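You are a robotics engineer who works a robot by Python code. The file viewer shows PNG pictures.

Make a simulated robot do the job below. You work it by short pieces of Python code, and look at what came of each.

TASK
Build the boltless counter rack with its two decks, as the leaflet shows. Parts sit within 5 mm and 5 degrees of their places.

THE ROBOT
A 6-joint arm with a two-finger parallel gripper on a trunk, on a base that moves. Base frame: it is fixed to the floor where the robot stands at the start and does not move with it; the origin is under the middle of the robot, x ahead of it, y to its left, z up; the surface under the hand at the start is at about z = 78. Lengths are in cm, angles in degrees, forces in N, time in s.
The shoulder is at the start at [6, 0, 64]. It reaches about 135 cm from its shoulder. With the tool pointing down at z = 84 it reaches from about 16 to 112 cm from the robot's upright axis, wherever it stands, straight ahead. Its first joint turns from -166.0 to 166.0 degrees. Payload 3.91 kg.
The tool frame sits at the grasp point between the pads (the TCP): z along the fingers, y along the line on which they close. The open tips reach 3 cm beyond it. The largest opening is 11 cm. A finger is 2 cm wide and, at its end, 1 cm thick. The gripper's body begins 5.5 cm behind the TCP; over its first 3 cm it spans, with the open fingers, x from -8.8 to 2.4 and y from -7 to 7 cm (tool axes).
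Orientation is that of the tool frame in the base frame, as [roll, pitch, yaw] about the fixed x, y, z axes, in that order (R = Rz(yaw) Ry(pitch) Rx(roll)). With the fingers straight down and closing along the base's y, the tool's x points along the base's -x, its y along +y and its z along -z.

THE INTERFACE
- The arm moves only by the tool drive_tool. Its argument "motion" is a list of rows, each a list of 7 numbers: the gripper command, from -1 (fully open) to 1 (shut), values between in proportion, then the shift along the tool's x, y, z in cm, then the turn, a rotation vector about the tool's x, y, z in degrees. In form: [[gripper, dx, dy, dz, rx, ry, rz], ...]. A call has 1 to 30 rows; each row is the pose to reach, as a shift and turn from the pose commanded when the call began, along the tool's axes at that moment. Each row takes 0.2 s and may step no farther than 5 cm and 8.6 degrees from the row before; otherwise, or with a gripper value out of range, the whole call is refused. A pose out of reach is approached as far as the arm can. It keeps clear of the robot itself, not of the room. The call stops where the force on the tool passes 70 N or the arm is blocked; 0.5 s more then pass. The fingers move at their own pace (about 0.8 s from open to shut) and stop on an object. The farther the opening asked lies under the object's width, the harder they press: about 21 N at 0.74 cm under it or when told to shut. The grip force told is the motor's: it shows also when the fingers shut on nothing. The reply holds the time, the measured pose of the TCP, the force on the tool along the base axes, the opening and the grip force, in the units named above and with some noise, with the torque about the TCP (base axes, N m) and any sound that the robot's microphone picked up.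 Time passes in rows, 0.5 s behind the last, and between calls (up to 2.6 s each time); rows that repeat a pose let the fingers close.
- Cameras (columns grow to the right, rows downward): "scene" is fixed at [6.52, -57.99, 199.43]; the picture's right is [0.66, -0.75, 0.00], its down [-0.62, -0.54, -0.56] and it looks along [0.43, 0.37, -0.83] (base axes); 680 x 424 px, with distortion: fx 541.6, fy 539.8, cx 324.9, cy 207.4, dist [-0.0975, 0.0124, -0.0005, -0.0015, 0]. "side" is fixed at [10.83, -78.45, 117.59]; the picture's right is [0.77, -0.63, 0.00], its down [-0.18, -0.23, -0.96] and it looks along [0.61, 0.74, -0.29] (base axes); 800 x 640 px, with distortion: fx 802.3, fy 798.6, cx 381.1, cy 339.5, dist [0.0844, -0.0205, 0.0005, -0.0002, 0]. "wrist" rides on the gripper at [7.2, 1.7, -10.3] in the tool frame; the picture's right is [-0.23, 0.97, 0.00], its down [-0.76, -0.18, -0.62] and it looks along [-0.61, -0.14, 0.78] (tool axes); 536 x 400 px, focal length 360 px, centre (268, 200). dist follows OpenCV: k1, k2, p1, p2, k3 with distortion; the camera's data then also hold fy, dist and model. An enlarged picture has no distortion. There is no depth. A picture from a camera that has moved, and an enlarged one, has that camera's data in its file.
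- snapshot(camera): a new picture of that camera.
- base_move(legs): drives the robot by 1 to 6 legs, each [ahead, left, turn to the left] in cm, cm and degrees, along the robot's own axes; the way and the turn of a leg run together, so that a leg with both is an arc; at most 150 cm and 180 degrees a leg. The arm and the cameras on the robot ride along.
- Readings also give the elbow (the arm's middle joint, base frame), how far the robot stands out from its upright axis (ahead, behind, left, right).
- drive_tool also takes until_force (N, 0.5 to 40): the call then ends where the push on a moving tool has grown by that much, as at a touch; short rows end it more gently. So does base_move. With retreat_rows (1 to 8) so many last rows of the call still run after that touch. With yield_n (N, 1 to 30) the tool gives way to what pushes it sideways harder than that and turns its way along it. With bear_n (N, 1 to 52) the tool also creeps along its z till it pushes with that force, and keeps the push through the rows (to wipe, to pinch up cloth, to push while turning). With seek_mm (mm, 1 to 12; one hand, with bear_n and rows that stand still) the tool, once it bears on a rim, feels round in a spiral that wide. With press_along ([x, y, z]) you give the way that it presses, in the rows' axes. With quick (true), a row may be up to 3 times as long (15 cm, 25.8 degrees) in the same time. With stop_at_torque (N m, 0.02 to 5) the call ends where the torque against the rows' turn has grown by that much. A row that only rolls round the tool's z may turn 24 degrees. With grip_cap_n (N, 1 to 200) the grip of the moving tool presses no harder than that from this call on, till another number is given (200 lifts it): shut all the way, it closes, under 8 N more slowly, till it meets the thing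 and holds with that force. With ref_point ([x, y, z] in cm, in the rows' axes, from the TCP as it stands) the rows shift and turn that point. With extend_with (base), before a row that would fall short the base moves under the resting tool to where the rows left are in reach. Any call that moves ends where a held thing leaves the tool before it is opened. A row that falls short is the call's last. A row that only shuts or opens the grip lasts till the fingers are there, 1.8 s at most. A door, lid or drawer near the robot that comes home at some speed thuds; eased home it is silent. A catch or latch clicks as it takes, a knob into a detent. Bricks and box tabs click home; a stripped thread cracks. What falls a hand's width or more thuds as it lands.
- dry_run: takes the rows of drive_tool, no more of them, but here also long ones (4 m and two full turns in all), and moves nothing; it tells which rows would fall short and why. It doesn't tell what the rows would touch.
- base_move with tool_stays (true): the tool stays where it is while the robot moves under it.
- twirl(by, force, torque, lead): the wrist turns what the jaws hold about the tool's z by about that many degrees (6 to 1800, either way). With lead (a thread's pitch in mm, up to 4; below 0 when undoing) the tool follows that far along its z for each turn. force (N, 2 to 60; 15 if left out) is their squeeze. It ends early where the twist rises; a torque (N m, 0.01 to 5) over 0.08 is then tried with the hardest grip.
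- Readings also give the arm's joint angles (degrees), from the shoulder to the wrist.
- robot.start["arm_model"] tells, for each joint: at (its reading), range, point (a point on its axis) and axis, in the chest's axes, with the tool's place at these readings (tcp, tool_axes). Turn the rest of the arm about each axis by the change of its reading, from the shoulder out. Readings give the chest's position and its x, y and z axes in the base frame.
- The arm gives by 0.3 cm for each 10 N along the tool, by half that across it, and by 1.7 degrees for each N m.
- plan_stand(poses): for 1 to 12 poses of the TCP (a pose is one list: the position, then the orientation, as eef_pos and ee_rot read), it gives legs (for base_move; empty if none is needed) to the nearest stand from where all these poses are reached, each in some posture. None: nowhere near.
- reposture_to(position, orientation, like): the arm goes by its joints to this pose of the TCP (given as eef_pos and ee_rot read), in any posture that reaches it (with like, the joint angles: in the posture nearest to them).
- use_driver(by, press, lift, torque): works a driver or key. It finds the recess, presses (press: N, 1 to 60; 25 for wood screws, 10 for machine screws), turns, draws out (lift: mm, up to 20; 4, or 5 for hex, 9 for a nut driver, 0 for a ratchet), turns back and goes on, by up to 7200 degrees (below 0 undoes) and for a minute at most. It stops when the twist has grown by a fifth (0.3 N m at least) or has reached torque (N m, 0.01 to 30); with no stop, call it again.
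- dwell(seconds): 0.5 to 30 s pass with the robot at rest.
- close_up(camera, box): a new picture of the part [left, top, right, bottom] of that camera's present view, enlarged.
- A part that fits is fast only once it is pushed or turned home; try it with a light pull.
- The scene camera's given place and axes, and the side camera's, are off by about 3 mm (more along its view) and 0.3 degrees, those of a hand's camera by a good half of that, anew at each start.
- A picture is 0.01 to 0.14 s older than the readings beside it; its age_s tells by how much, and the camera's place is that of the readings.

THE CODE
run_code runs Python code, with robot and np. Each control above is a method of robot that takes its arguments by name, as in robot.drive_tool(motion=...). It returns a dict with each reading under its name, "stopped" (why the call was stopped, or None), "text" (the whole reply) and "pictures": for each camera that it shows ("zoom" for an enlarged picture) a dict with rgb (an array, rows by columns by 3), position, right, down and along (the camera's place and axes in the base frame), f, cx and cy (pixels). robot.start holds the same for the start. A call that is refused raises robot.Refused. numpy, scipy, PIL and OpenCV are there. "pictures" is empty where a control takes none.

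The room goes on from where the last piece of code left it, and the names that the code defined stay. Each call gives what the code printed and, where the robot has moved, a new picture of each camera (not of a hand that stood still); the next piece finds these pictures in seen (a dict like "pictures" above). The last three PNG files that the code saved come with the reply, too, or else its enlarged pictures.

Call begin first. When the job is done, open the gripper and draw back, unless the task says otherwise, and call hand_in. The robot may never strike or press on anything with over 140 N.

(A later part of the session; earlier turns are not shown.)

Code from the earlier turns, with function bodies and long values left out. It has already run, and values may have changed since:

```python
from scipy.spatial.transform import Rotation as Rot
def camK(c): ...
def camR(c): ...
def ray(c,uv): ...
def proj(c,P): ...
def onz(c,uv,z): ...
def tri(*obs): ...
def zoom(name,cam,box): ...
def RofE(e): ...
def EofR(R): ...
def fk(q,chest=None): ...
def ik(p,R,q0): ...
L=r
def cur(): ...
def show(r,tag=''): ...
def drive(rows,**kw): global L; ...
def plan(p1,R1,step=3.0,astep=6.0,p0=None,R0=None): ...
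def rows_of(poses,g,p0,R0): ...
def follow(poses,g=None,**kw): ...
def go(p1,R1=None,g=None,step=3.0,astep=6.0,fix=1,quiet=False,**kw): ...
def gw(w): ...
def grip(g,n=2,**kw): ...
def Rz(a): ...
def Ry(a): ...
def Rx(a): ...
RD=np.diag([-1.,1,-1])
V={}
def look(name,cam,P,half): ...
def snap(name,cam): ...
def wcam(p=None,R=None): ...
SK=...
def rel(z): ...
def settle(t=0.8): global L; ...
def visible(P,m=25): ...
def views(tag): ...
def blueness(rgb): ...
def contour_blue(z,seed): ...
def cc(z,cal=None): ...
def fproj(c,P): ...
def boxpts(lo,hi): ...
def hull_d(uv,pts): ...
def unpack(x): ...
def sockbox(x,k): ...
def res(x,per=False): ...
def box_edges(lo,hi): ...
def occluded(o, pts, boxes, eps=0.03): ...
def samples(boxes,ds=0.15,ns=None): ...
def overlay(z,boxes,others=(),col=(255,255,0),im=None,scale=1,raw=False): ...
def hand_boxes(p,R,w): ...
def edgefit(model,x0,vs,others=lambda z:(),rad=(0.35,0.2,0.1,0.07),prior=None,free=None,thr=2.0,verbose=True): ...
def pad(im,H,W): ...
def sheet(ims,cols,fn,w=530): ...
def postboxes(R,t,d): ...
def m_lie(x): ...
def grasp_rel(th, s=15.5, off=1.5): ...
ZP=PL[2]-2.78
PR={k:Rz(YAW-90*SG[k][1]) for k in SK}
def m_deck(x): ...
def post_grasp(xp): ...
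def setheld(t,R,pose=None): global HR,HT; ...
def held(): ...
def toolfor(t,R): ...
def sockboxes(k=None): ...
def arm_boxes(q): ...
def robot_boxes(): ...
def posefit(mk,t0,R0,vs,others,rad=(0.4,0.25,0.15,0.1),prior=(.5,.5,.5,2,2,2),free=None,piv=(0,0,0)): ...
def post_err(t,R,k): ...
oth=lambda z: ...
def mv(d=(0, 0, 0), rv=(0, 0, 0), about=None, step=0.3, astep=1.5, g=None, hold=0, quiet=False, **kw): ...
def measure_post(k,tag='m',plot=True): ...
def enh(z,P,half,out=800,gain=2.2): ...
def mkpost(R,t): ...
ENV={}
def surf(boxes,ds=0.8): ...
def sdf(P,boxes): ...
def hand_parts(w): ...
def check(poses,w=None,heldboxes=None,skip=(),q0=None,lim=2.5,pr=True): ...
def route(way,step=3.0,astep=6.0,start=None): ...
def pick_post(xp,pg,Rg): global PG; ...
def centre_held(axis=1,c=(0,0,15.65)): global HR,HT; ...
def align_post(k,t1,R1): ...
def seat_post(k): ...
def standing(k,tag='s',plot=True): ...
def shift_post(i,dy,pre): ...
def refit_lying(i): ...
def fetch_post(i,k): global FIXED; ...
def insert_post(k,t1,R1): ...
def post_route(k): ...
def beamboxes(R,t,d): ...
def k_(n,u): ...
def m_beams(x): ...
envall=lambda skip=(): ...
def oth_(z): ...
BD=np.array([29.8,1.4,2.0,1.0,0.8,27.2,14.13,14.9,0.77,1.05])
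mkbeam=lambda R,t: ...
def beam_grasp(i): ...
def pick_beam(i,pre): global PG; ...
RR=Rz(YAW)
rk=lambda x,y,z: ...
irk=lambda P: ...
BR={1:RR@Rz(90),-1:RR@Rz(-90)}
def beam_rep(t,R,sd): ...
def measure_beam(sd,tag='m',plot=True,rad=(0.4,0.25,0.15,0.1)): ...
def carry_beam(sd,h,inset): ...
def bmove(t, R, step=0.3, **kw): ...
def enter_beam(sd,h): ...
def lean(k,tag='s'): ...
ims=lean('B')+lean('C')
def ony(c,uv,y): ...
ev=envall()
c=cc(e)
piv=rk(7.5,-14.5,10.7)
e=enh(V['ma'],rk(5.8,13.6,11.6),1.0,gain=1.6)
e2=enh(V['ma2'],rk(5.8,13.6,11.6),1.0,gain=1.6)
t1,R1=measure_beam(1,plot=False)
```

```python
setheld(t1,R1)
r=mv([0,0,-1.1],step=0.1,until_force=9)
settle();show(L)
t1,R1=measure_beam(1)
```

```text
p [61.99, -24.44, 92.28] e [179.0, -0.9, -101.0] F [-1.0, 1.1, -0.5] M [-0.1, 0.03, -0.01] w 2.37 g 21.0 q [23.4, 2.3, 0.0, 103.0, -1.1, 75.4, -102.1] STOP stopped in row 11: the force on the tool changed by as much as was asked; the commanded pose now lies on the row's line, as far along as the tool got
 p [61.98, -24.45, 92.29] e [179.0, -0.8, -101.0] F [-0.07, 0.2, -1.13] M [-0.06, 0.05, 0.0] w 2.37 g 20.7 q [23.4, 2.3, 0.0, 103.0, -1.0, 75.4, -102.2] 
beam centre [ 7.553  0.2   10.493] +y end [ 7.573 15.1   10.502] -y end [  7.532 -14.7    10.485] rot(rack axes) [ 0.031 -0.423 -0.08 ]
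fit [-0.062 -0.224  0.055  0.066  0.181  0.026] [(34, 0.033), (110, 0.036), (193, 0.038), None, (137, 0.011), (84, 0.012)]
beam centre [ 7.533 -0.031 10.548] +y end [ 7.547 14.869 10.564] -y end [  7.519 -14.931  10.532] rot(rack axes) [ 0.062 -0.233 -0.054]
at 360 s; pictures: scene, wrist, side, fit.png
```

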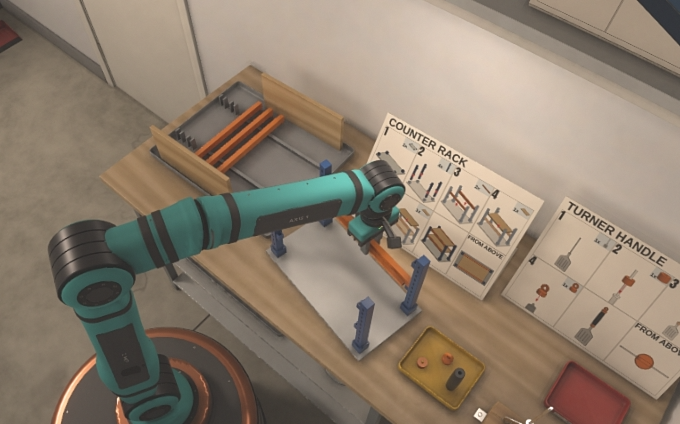

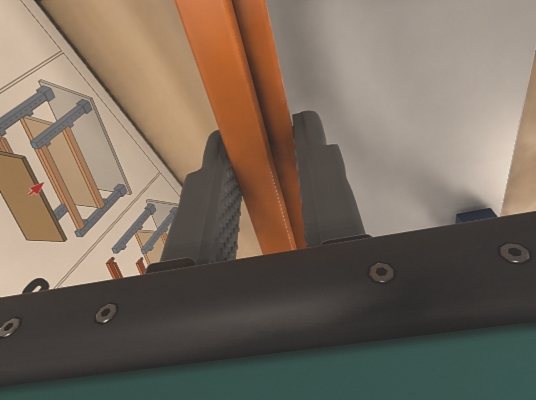

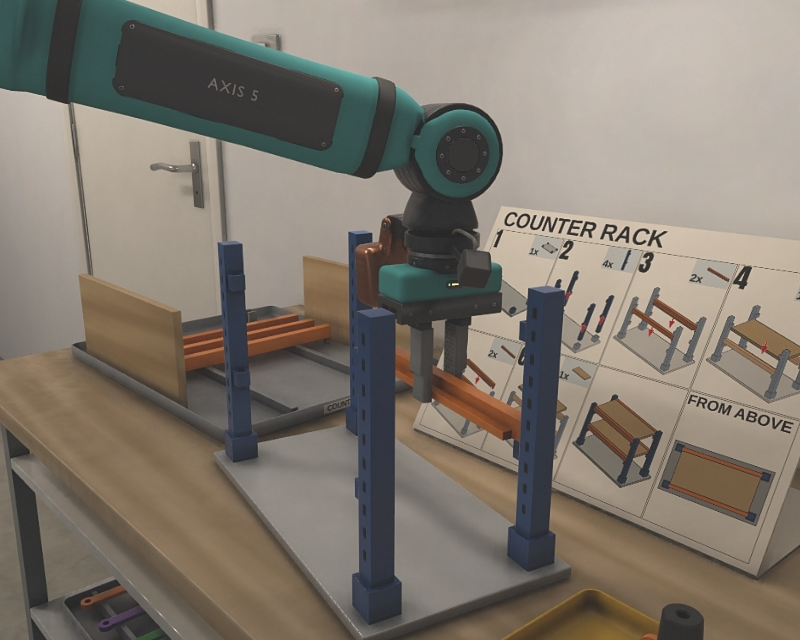

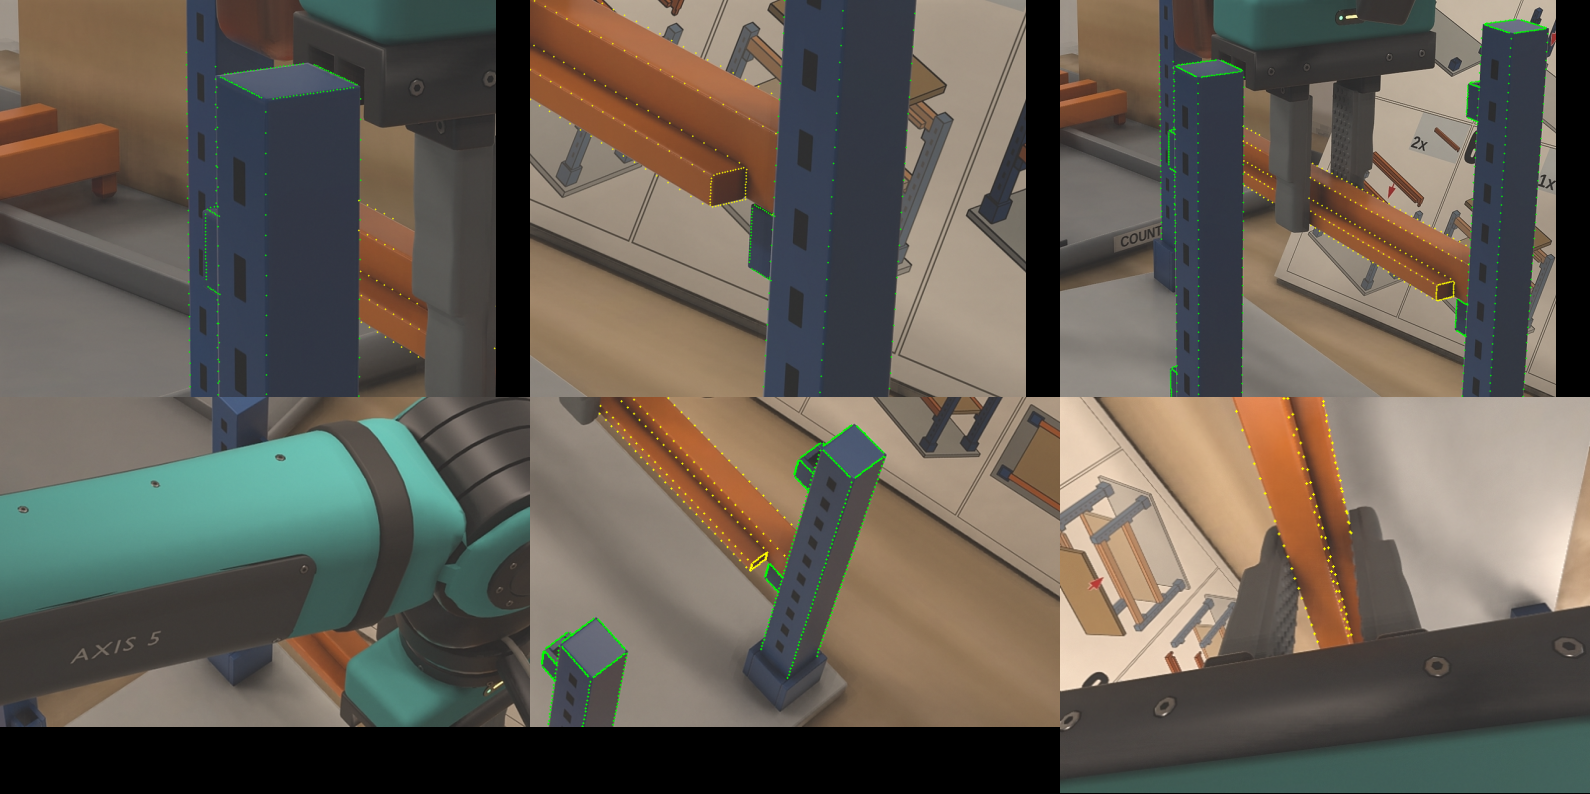

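```python
def release_beam(sd,h,name):
    mv([0,0,-0.3],step=0.1,hold=2);mv([0,0,0.27],step=0.1,hold=2)
    grip(gw(4.2),4);mv([0,0,3],step=0.6);mv([0,0,max(3,113-cur()[0][2])],step=2.5)
    ENV[name]=mkbeam(BR[sd],rk(7.5*sd,0,h))
BD[4]=0.72;BD[9]=1.2
release_beam(1,10.5,'beam1')
ok=pick_beam(1,[([66,10,115],Rz(20)@RD)])
if ok:
    ps,ok=carry_beam(-1,13.2,4.0)
```

```text
p [61.97, -24.4, 92.26] e [179.1, -0.9, -100.8] F [0.04, -0.41, 5.41] M [0.02, -0.07, 0.06] w 2.37 g 21.3 q [23.4, 2.3, 0.0, 103.1, -1.0, 75.2, -102.2] 
 p [61.94, -24.47, 92.27] e [179.0, -0.8, -100.8] F [0.24, 0.45, 1.66] M [-0.15, 0.02, 0.03] w 2.37 g 21.3 q [23.5, 2.3, 0.0, 103.1, -1.0, 75.3, -102.2] 
grip p [61.87, -24.59, 92.23] e [179.0, -0.8, -100.8] F [-0.08, 0.14, 0.33] M [-0.01, 0.01, 0.01] w 4.24 g 0.0 q [23.4, 2.3, 0.0, 103.1, -1.0, 75.3, -102.2] 
 p [61.91, -24.58, 95.24] e [179.0, -0.8, -100.8] F [-0.2, 0.3, 0.0] M [-0.02, 0.01, -0.01] w 4.24 g 0.1 q [23.5, 1.9, 0.0, 100.4, -1.0, 78.4, -102.3] 
 p [61.87, -24.52, 112.96] e [179.0, -0.8, -100.8] F [1.0, -0.2, 0.7] M [0.01, 0.03, -0.04] w 4.24 g 0.0 q [23.4, 2.3, 0.0, 81.2, -1.0, 97.1, -102.6] 
clear: {('fingers', 'lie1'): (1.71, 24), ('fingers', 'lie2'): (1.76, 24)} | q min [-22.   0.   0.  79.  -1.  70. -95.] max [ 21.  10.   0. 101.   0.  98.  20.] jump 7.8
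clear: {('fingers', 'table'): (1.09, 0), ('fingers', 'lie1'): (0.45, 0), ('fingers', 'lie2'): (0.6, 0)} | q min [-22.  11.   0. 104.  -0.  65.  20.] max [-22.  11.   0. 104.  -0.  65.  20.] jump 0
 p [68.42, 25.55, 86.17] e [180.0, 0.1, -177.7] F [-0.2, -0.4, -0.1] M [0.0, 0.03, 0.04] w 3.24 g 0.2 q [-22.3, 9.3, 0.0, 101.3, -0.1, 69.1, 19.9] 
 p [68.49, 25.68, 82.19] e [179.7, -0.3, -177.6] F [-0.3, 0.3, 0.2] M [0.0, -0.01, -0.03] w 3.24 g 0.1 q [-22.2, 10.6, 0.0, 103.7, 0.4, 65.6, 19.6] 
grip p [68.5, 25.69, 82.2] e [179.8, -0.3, -177.6] F [0.0, -0.04, -0.12] M [0.0, -0.04, 0.05] w 2.37 g 21.2 q [-22.3, 10.7, 0.0, 103.7, 0.4, 65.7, 19.7] 
 p [68.5, 25.69, 82.2] e [179.8, -0.3, -177.6] F [-0.31, 0.27, 0.04] M [0.0, -0.03, -0.04] w 2.37 g 20.7 q [-22.3, 10.7, 0.0, 103.7, 0.4, 65.7, 19.7] 
 p [68.51, 25.64, 86.1] e [179.7, -0.4, -177.6] F [-0.6, 0.4, -1.5] M [0.0, 0.04, -0.01] w 2.37 g 21.3 q [-22.2, 9.5, 0.0, 100.8, 0.4, 69.7, 19.6] 
 p [68.5, 25.63, 86.1] e [179.7, -0.4, -177.6] F [-0.06, 0.0, -1.56] M [0.01, 0.01, -0.02] w 2.37 g 21.0 q [-22.2, 9.5, 0.0, 100.8, 0.4, 69.7, 19.6] 
clear: {('held', 'deck1'): (1.78, 2), ('held', 'deck2'): (1.77, 1), ('held', 'postD'): (2.3, 28), ('held', 'postA'): (2.34, 31), ('copper', 'postD'): (2.01, 31)} | q min [-22.  -8.   0.  83.   0.  73.  20.] max [ 23.   9.   0. 111.   0.  96.  78.] jump 3.9
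at 382 s; pictures: scene, wrist, side
```

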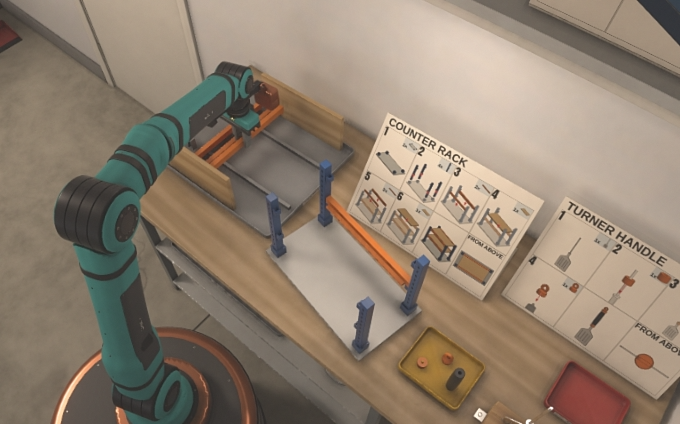

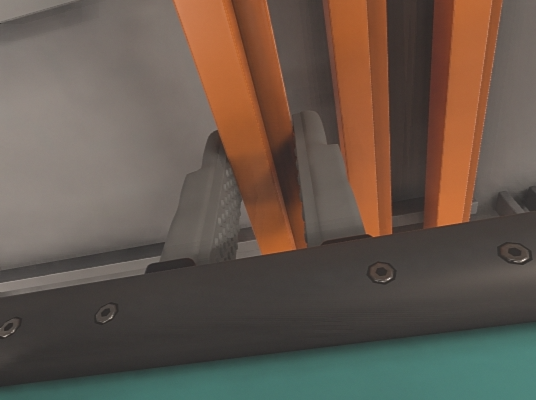

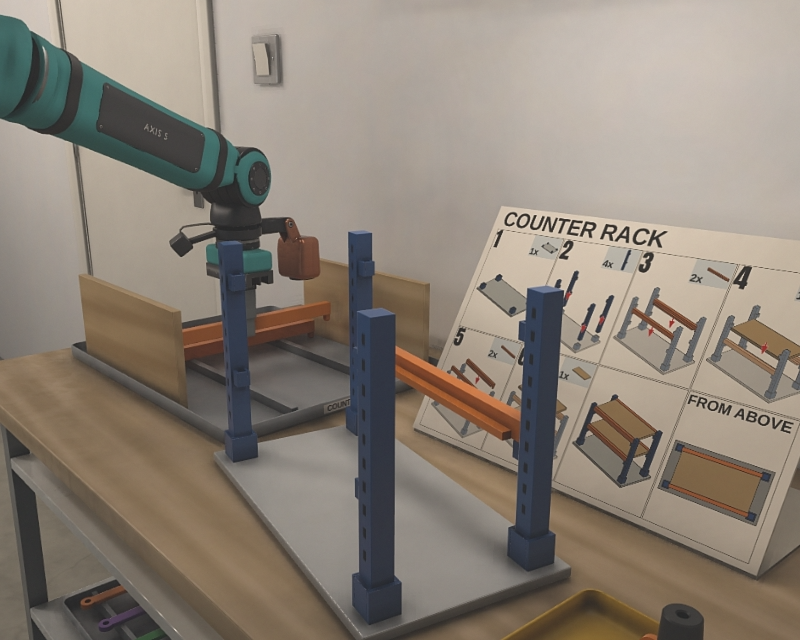

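```python
look('k1','scene',rk(7.5,14,11),5);look('k2','scene',rk(7.5,-14,11),5)
sheet([enh(V['k1'],rk(7.5,14,11),3,gain=1.4)['rgb'],enh(V['k2'],rk(7.5,-14,11),3,gain=1.4)['rgb']],2,'chk.png',600)
if ok:
    follow(ps[:-6]);go(*ps[-7],fix=0);go(*ps[-1],step=1.5,fix=0,until_force=6)
    t1,R1=measure_beam(-1)
```

```text
p [52.85, -19.99, 111.68] e [-179.7, -0.2, 79.2] F [-0.1, 0.2, -1.3] M [0.04, 0.01, 0.02] w 2.37 g 20.8 q [23.2, -7.8, 0.0, 93.2, 0.2, 94.9, 77.6] 
 p [52.69, -20.08, 94.99] e [-179.7, -0.2, 79.2] F [0.4, -0.7, -1.9] M [0.03, -0.01, -0.03] w 2.37 g 20.7 q [23.4, -8.1, 0.0, 111.0, 0.2, 77.3, 77.5] 
beam centre [-3.445 -0.06  13.398] +y end [-3.45  14.84  13.372] -y end [ -3.44  -14.96   13.424] rot(rack axes) [-0.1    0.3    0.018]
fit [ 0.076  0.11  -0.102  0.018 -0.21  -0.084] [(112, 0.035), (111, 0.025), (232, 0.026), None, (100, 0.012), (78, 0.025)]
beam centre [-3.391  0.062 13.297] +y end [-3.374 14.962 13.285] -y end [ -3.408 -14.838  13.308] rot(rack axes) [-0.043  0.097 -0.067]
at 397 s; pictures: scene, wrist, side, chk.png, fit.png
```

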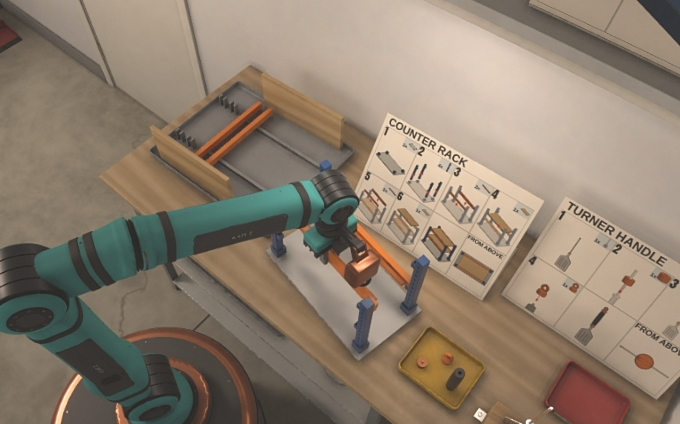

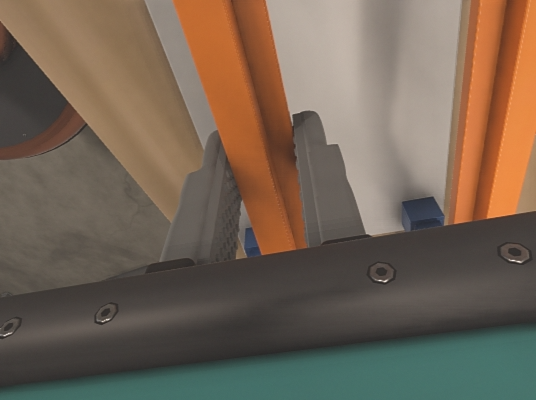

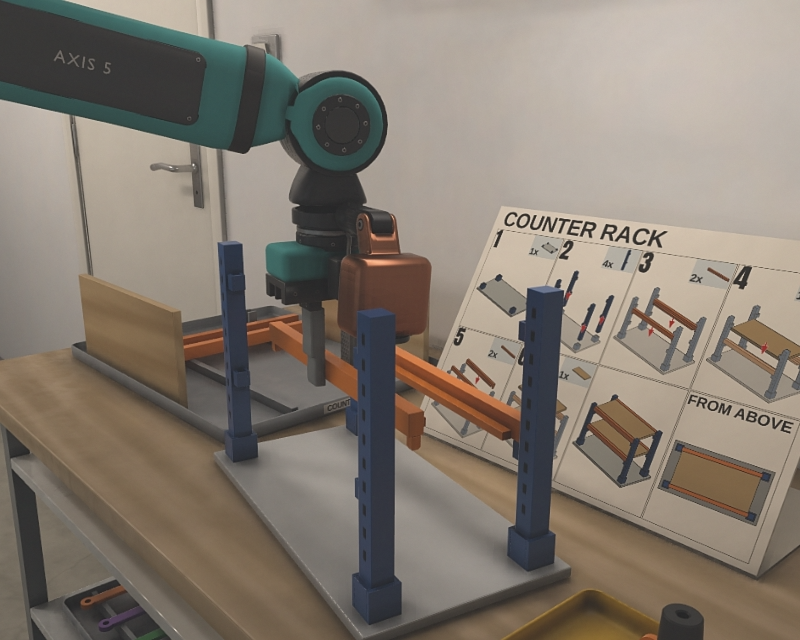

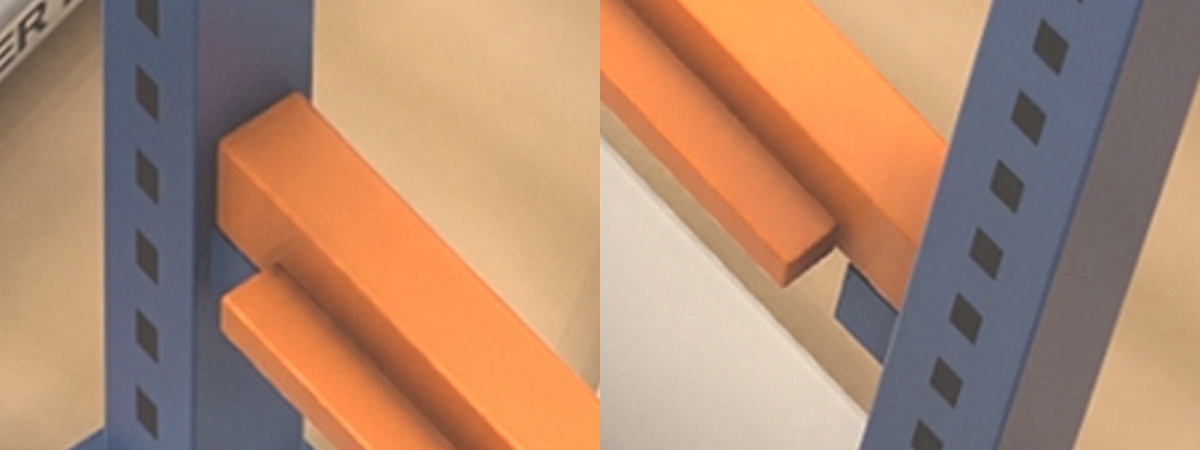

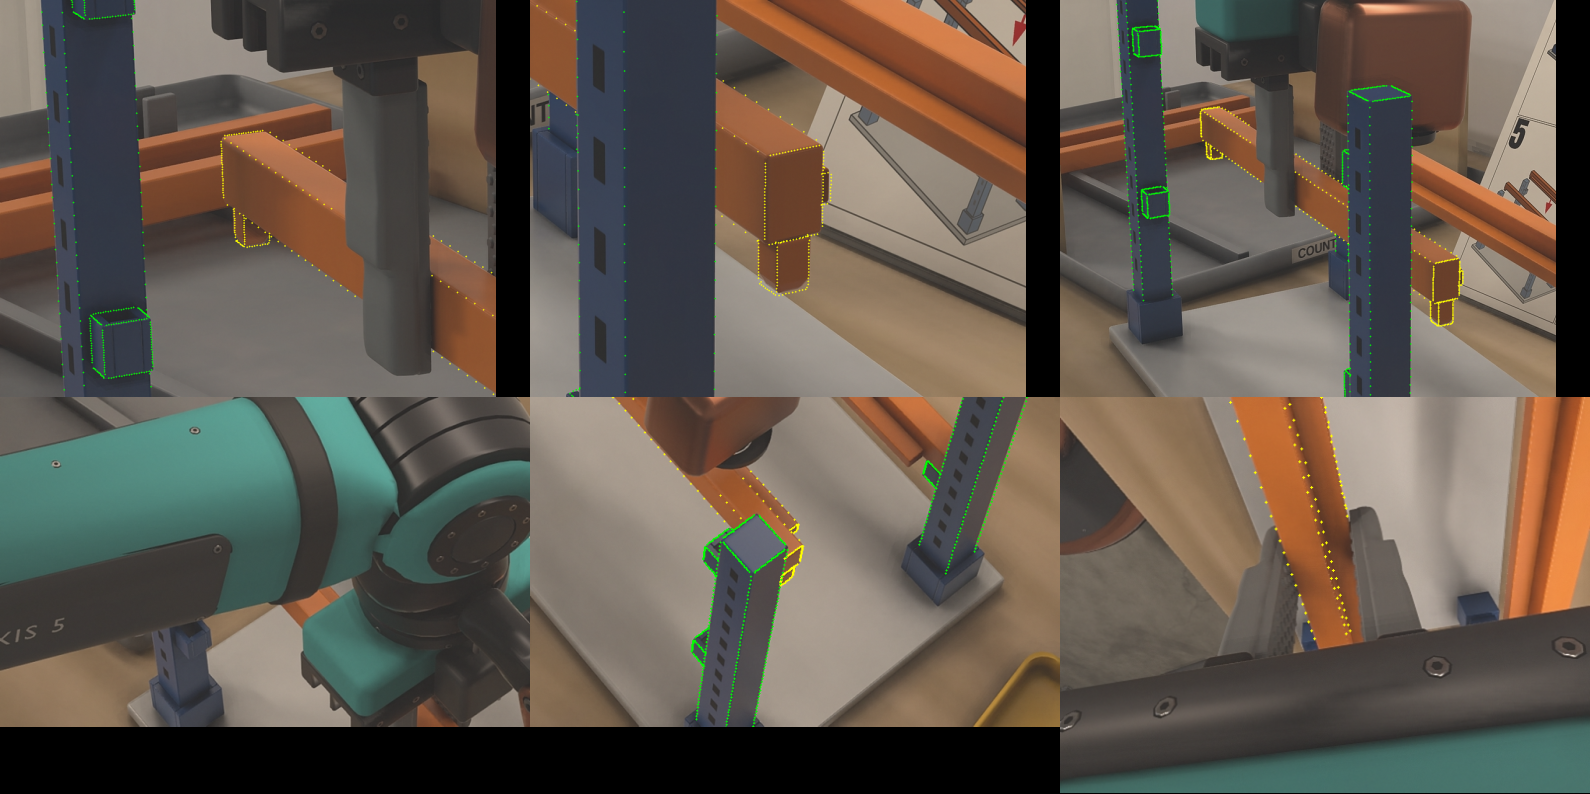

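```python
def enter_beam(sd,h):
    for cx,cy,a in [(6.0,-0.3,-5.8),(6.35,0.08,-4.4),(7.5,0.05,0),(7.5,0,0)]:
        r=bmove(rk(sd*cx,cy,h),Rz(sd*a)@BR[sd],until_force=3.5,hold=1)
        beam_rep(*held(),sd)
        if r['stopped']: return False
    return True
setheld(t1,R1);BT=[t1,R1]
ok=enter_beam(-1,12.3)
t1,R1=measure_beam(-1,rad=(0.3,0.2,0.12,0.08))
```

```text
p [49.84, -19.82, 93.88] e [-179.9, -0.2, 85.0] F [-0.8, 0.4, -1.2] M [0.02, 0.01, 0.05] w 2.37 g 21.1 q [24.4, -10.5, 0.0, 114.4, 0.2, 76.2, 70.5] 
beam centre [-6.108 -0.267 12.185] +y end [-7.597 14.559 12.174] -y end [ -4.62  -15.092  12.196] rot(rack axes) [-0.038 -0.105  5.733]
 p [49.59, -19.4, 93.94] e [179.9, 0.0, 83.5] F [-0.4, -0.3, -0.6] M [0.03, -0.05, -0.06] w 2.37 g 20.9 q [24.0, -11.0, 0.0, 114.8, 0.1, 76.1, 72.4] 
beam centre [-6.455  0.1   12.248] +y end [-7.555 14.96  12.185] -y end [ -5.356 -14.759  12.311] rot(rack axes) [-0.231 -0.312  4.232]
 p [48.58, -19.09, 93.86] e [-179.9, -0.2, 79.2] F [-0.5, 1.0, -1.3] M [-0.03, 0.0, 0.03] w 2.37 g 21.5 q [24.4, -11.9, 0.0, 115.6, 0.2, 76.4, 76.3] 
beam centre [-7.603  0.253 12.165] +y end [-7.586 15.153 12.154] -y end [ -7.621 -14.647  12.176] rot(rack axes) [-0.043 -0.103 -0.067]
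 p [48.53, -19.34, 93.93] e [-179.9, -0.3, 79.2] F [-0.4, 0.2, -1.5] M [0.03, 0.0, -0.02] w 2.37 g 21.7 q [24.5, -11.9, 0.0, 115.6, 0.3, 76.4, 76.2] 
beam centre [-7.606  0.003 12.233] +y end [-7.588 14.903 12.248] -y end [ -7.623 -14.897  12.218] rot(rack axes) [ 0.057 -0.103 -0.067]
beam centre [-7.604 -0.007 12.233] +y end [-7.586 14.893 12.248] -y end [ -7.621 -14.907  12.218] rot(rack axes) [ 0.057 -0.103 -0.067]
fit [ 0.016 -0.218  0.056 -0.099 -0.003  0.207] [(110, 0.034), (51, 0.009), (177, 0.023), None, (32, 0.02), (81, 0.034)]
beam centre [-7.547 -0.218 12.289] +y end [-7.584 14.682 12.279] -y end [ -7.511 -15.118  12.3  ] rot(rack axes) [-0.04  -0.124  0.14 ]
at 405 s; pictures: scene, wrist, side, fit.png
```

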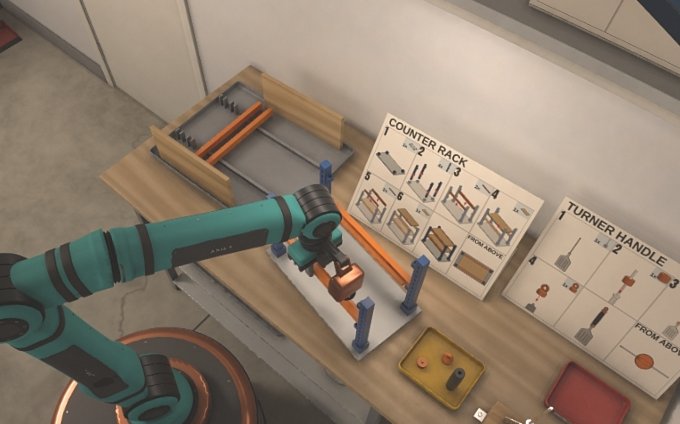

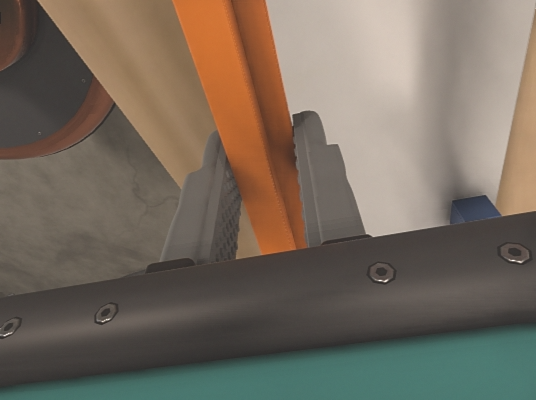

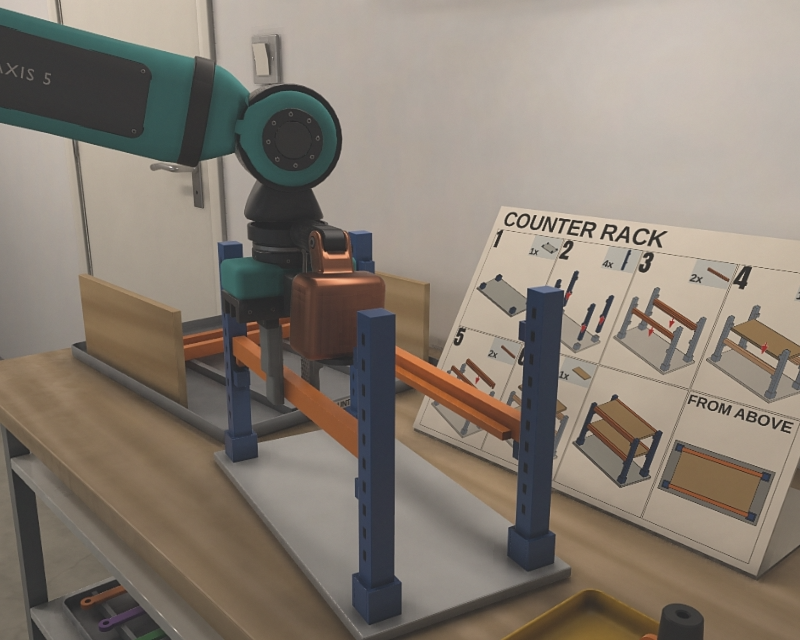

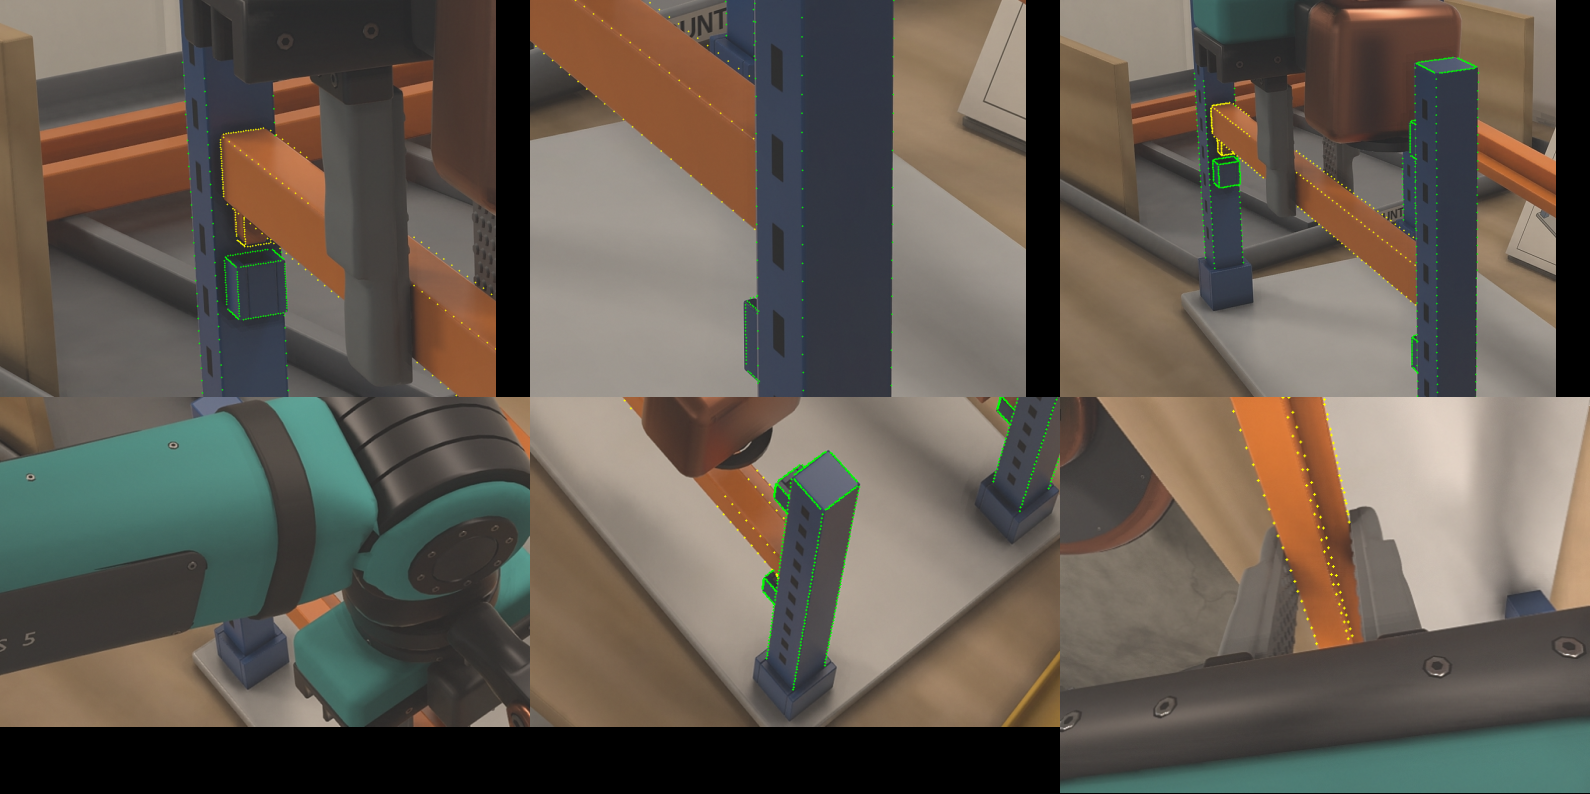

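```python
def refit_between(sd,tag='m'):
    t,R=held();c=irk(t);t=rk(c[0],np.clip(c[1],-0.05,0.05),c[2])
    rb=robot_boxes();ev=envall();oth=lambda z: rb+ev
    vs=[V[tag+n] for n in 'abecd']
    t1,R1=posefit(mkbeam,t,R,vs,oth,rad=(0.25,0.15,0.1,0.07),prior=(.3,.012,.3,.3,.3,.3));beam_rep(t1,R1,sd);return t1,R1
t1,R1=refit_between(-1)
setheld(t1,R1);BT=[t1,R1]
c=irk(t1)
bmove(rk(-7.5,c[1],12.0),BR[-1],step=0.2,hold=1,until_force=3.5)
r=mv([0,0,-1.0],step=0.1,until_force=3)
settle();show(L)
measure_beam(-1,plot=False);t1,R1=refit_between(-1)
sheet([enh(V['ma'],rk(-7.5,14.4,11),1.8,gain=1.6)['rgb'],enh(V['mb'],rk(-7.5,-14.4,11),1.8,gain=1.6)['rgb'],enh(V['md'],rk(-7.5,-14.4,11),2.5,gain=1.6)['rgb']],3,'fit.png')
```

```text
fit [ 0.108  0.002  0.015 -0.22  -0.093  0.067] [(109, 0.028), (50, 0.011), (178, 0.028), None, (34, 0.017)]
beam centre [-7.498  0.016 12.248] +y end [-7.498 14.916 12.211] -y end [ -7.498 -14.884  12.284] rot(rack axes) [-0.141 -0.235 -0.   ]
 p [48.55, -19.3, 93.62] e [-179.9, -0.3, 79.2] F [0.0, -0.1, -1.8] M [0.01, 0.0, -0.04] w 2.37 g 21.2 q [24.6, -11.9, 0.0, 115.8, 0.3, 76.1, 76.2] 
 p [48.49, -19.22, 92.61] e [-179.9, -0.2, 79.2] F [0.3, -0.1, -0.9] M [0.01, 0.0, 0.01] w 2.37 g 20.6 q [24.5, -11.7, 0.0, 116.7, 0.2, 75.0, 76.2] 
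 p [48.5, -19.21, 92.59] e [-179.9, -0.2, 79.2] F [0.1, -0.37, -1.47] M [0.0, -0.04, 0.04] w 2.37 g 21.1 q [24.5, -11.7, 0.0, 116.7, 0.2, 75.0, 76.2] 
beam centre [-7.554  0.143 10.91 ] +y end [-7.554 15.043 10.847] -y end [ -7.554 -14.757  10.972] rot(rack axes) [-0.241 -0.235 -0.   ]
fit [ 0.    -0.063  0.131 -0.104 -0.306 -0.045] [(93, 0.027), (53, 0.023), (159, 0.025), None, (45, 0.022), (77, 0.037)]
beam centre [-7.542  0.081 11.041] +y end [-7.529 14.981 10.967] -y end [ -7.554 -14.819  11.115] rot(rack axes) [-0.286 -0.555 -0.046]
fit [ 0.031  0.001  0.11   0.005 -0.196  0.039] [(93, 0.022), (42, 0.007), (159, 0.017), None, (33, 0.014)]
beam centre [-7.523  0.057 11.02 ] +y end [-7.533 14.956 10.968] -y end [ -7.513 -14.843  11.072] rot(rack axes) [-0.199 -0.427  0.038]
at 410 s; pictures: scene, wrist, side, fit.png
```

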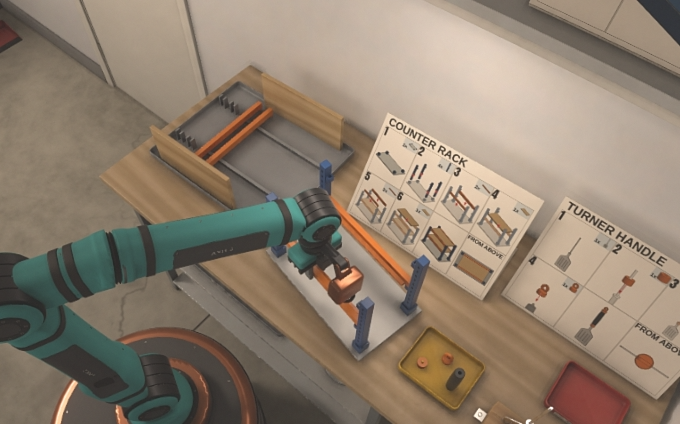

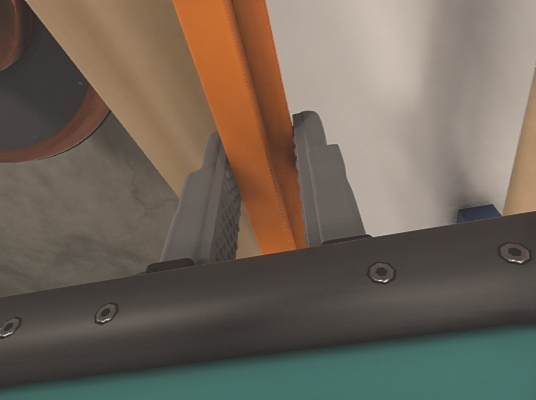

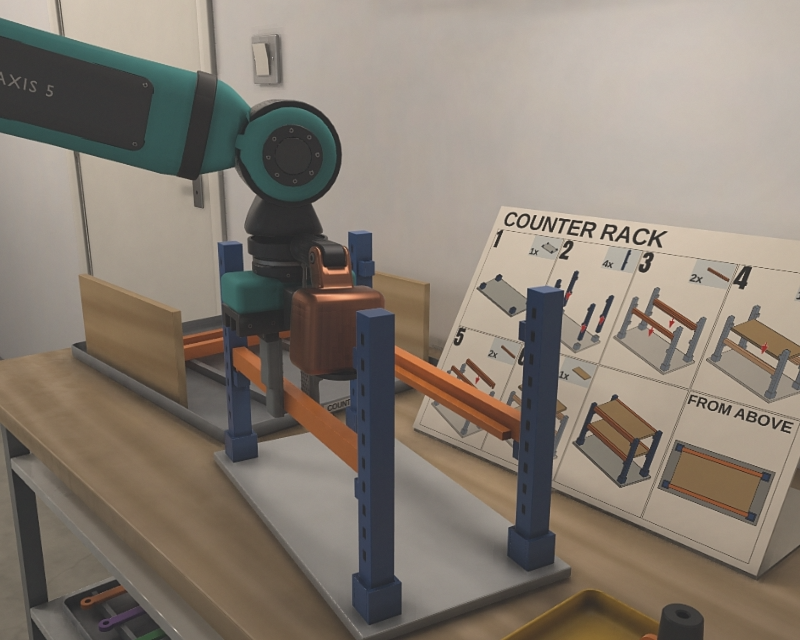

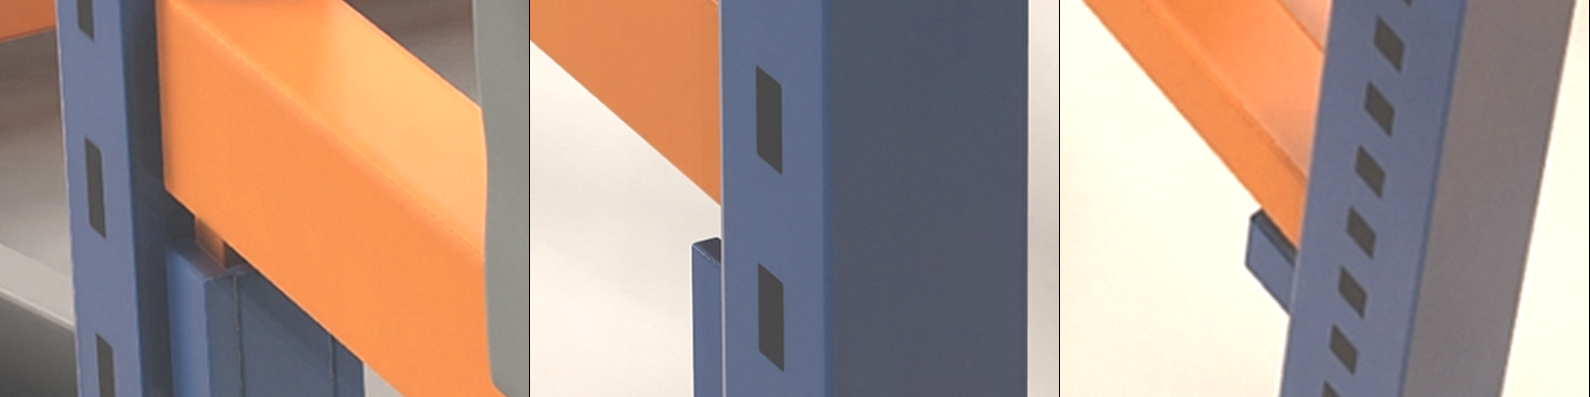

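```python
setheld(t1,R1)
r=mv([0,0,-1.0],step=0.1,until_force=9)
measure_beam(-1,plot=False);t1,R1=refit_between(-1)
if irk(t1)[2]<10.68:
    release_beam(-1,10.5,'beam2')
    go([60,20,116],Rz(-40)@RD,fix=0)
    def check_beam(name,sd,h):
        t=rk(7.5*sd,0,h);R=BR[sd];tag='k'
        look('ka','side',rk(7.5*sd,14.4,h),3.5);look('kb','side',rk(7.5*sd,-14.4,h),3.5);look('kc','scene',rk(7.5*sd,14.4,h),5);look('kd','scene',rk(7.5*sd,-14.4,h),5);look('ke','side',t,11)
        ev=envall([name])+robot_boxes()
        t1,R1=posefit(mkbeam,t,R,[V['k'+n] for n in 'abcde'],lambda z:ev,rad=(0.3,0.2,0.1,0.07),prior=(.4,.2,.4,1,2,1));beam_rep(t1,R1,sd)
        ENV[name]=mkbeam(R1,t1)
        return [enh(V['kc'],rk(7.5*sd,14,h+.5),3,gain=1.3)['rgb'],enh(V['kd'],rk(7.5*sd,-14,h+.5),3,gain=1.3)['rgb'],enh(V['ka' if sd<0 else 'kb'],rk(7.5*sd,-14*sd,h+.5),2.2,gain=1.3)['rgb']]
    sheet(check_beam('beam1',1,10.5)+check_beam('beam2',-1,10.5),3,'fit.png')
```

```text
p [48.45, -19.26, 92.08] e [-179.9, -0.3, 79.2] F [0.6, -0.7, 0.6] M [0.2, -0.04, -0.04] w 2.37 g 21.2 q [24.5, -11.6, 0.0, 117.1, 0.3, 74.5, 76.2] STOP stopped in row 10: the force on the tool changed by as much as was asked; the commanded pose now lies on the row's line, as far along as the tool got
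beam centre [-7.598 -0.025 10.508] +y end [-7.608 14.875 10.482] -y end [ -7.589 -14.925  10.534] rot(rack axes) [-0.099 -0.427  0.038]
fit [ 0.043 -0.071  0.027  0.136  0.297  0.103] [(87, 0.028), (51, 0.016), (155, 0.031), None, (32, 0.01), (77, 0.026)]
beam centre [-7.543 -0.087 10.535] +y end [-7.58  14.813 10.529] -y end [ -7.507 -14.987  10.54 ] rot(rack axes) [-0.02 -0.11  0.14]
fit [ 0.075  0.001  0.021  0.002 -0.108  0.03 ] [(87, 0.017), (43, 0.007), (154, 0.016), None, (30, 0.009)]
beam centre [-7.525 -0.01  10.529] +y end [-7.543 14.89  10.509] -y end [ -7.508 -14.91   10.549] rot(rack axes) [-0.076 -0.532  0.068]
 p [48.43, -19.27, 92.08] e [-179.9, -0.3, 79.2] F [-0.27, -0.8, 5.37] M [0.07, -0.05, 0.03] w 2.37 g 20.8 q [24.5, -11.6, 0.0, 117.1, 0.3, 74.5, 76.2] 
 p [48.42, -19.28, 92.08] e [-179.9, -0.3, 79.2] F [-0.3, -0.62, 0.75] M [0.13, -0.06, -0.01] w 2.37 g 21.0 q [24.6, -11.6, 0.0, 117.1, 0.3, 74.5, 76.2] 
grip p [48.44, -19.24, 92.07] e [-179.8, -0.3, 79.2] F [0.35, 0.21, 0.24] M [-0.02, 0.01, 0.03] w 4.13 g 0.0 q [24.5, -11.6, 0.0, 117.1, 0.3, 74.6, 76.2] 
 p [48.57, -19.35, 95.09] e [-179.8, -0.3, 79.2] F [0.3, 0.3, 0.3] M [-0.01, 0.0, 0.01] w 4.13 g 0.0 q [24.6, -12.0, 0.0, 114.4, 0.3, 77.8, 76.2] 
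 p [48.47, -19.32, 112.99] e [-179.9, -0.3, 79.2] F [-0.6, -0.8, 0.1] M [0.01, 0.0, -0.02] w 4.13 g 0.0 q [24.7, -11.6, 0.0, 95.2, 0.3, 96.5, 76.2] 
 p [60.01, 20.03, 115.96] e [179.9, -0.1, 139.9] F [-0.1, -0.5, 0.3] M [0.0, 0.02, -0.04] w 4.13 g 0.1 q [-20.2, -0.7, 0.0, 81.3, 0.1, 99.2, 60.4] 
fit [ 0.007 -0.009  0.019 -0.195 -0.082 -0.092] [(77, 0.019), (108, 0.018), (166, 0.016), (149, 0.014), (237, 0.014)]
beam centre [ 7.508 -0.008 10.519] +y end [ 7.532 14.892 10.474] -y end [  7.484 -14.908  10.565] rot(rack axes) [-0.177 -0.117 -0.092]
fit [ 0.019  0.034 -0.009 -0.236 -1.101  0.102] [(123, 0.021), (47, 0.007), (130, 0.018), (68, 0.023), (191, 0.01)]
beam centre [-7.488  0.037 10.491] +y end [-7.514 14.937 10.484] -y end [ -7.461 -14.863  10.498] rot(rack axes) [-0.025 -1.126  0.102]
at 424 s; pictures: scene, wrist, side, fit.png
```

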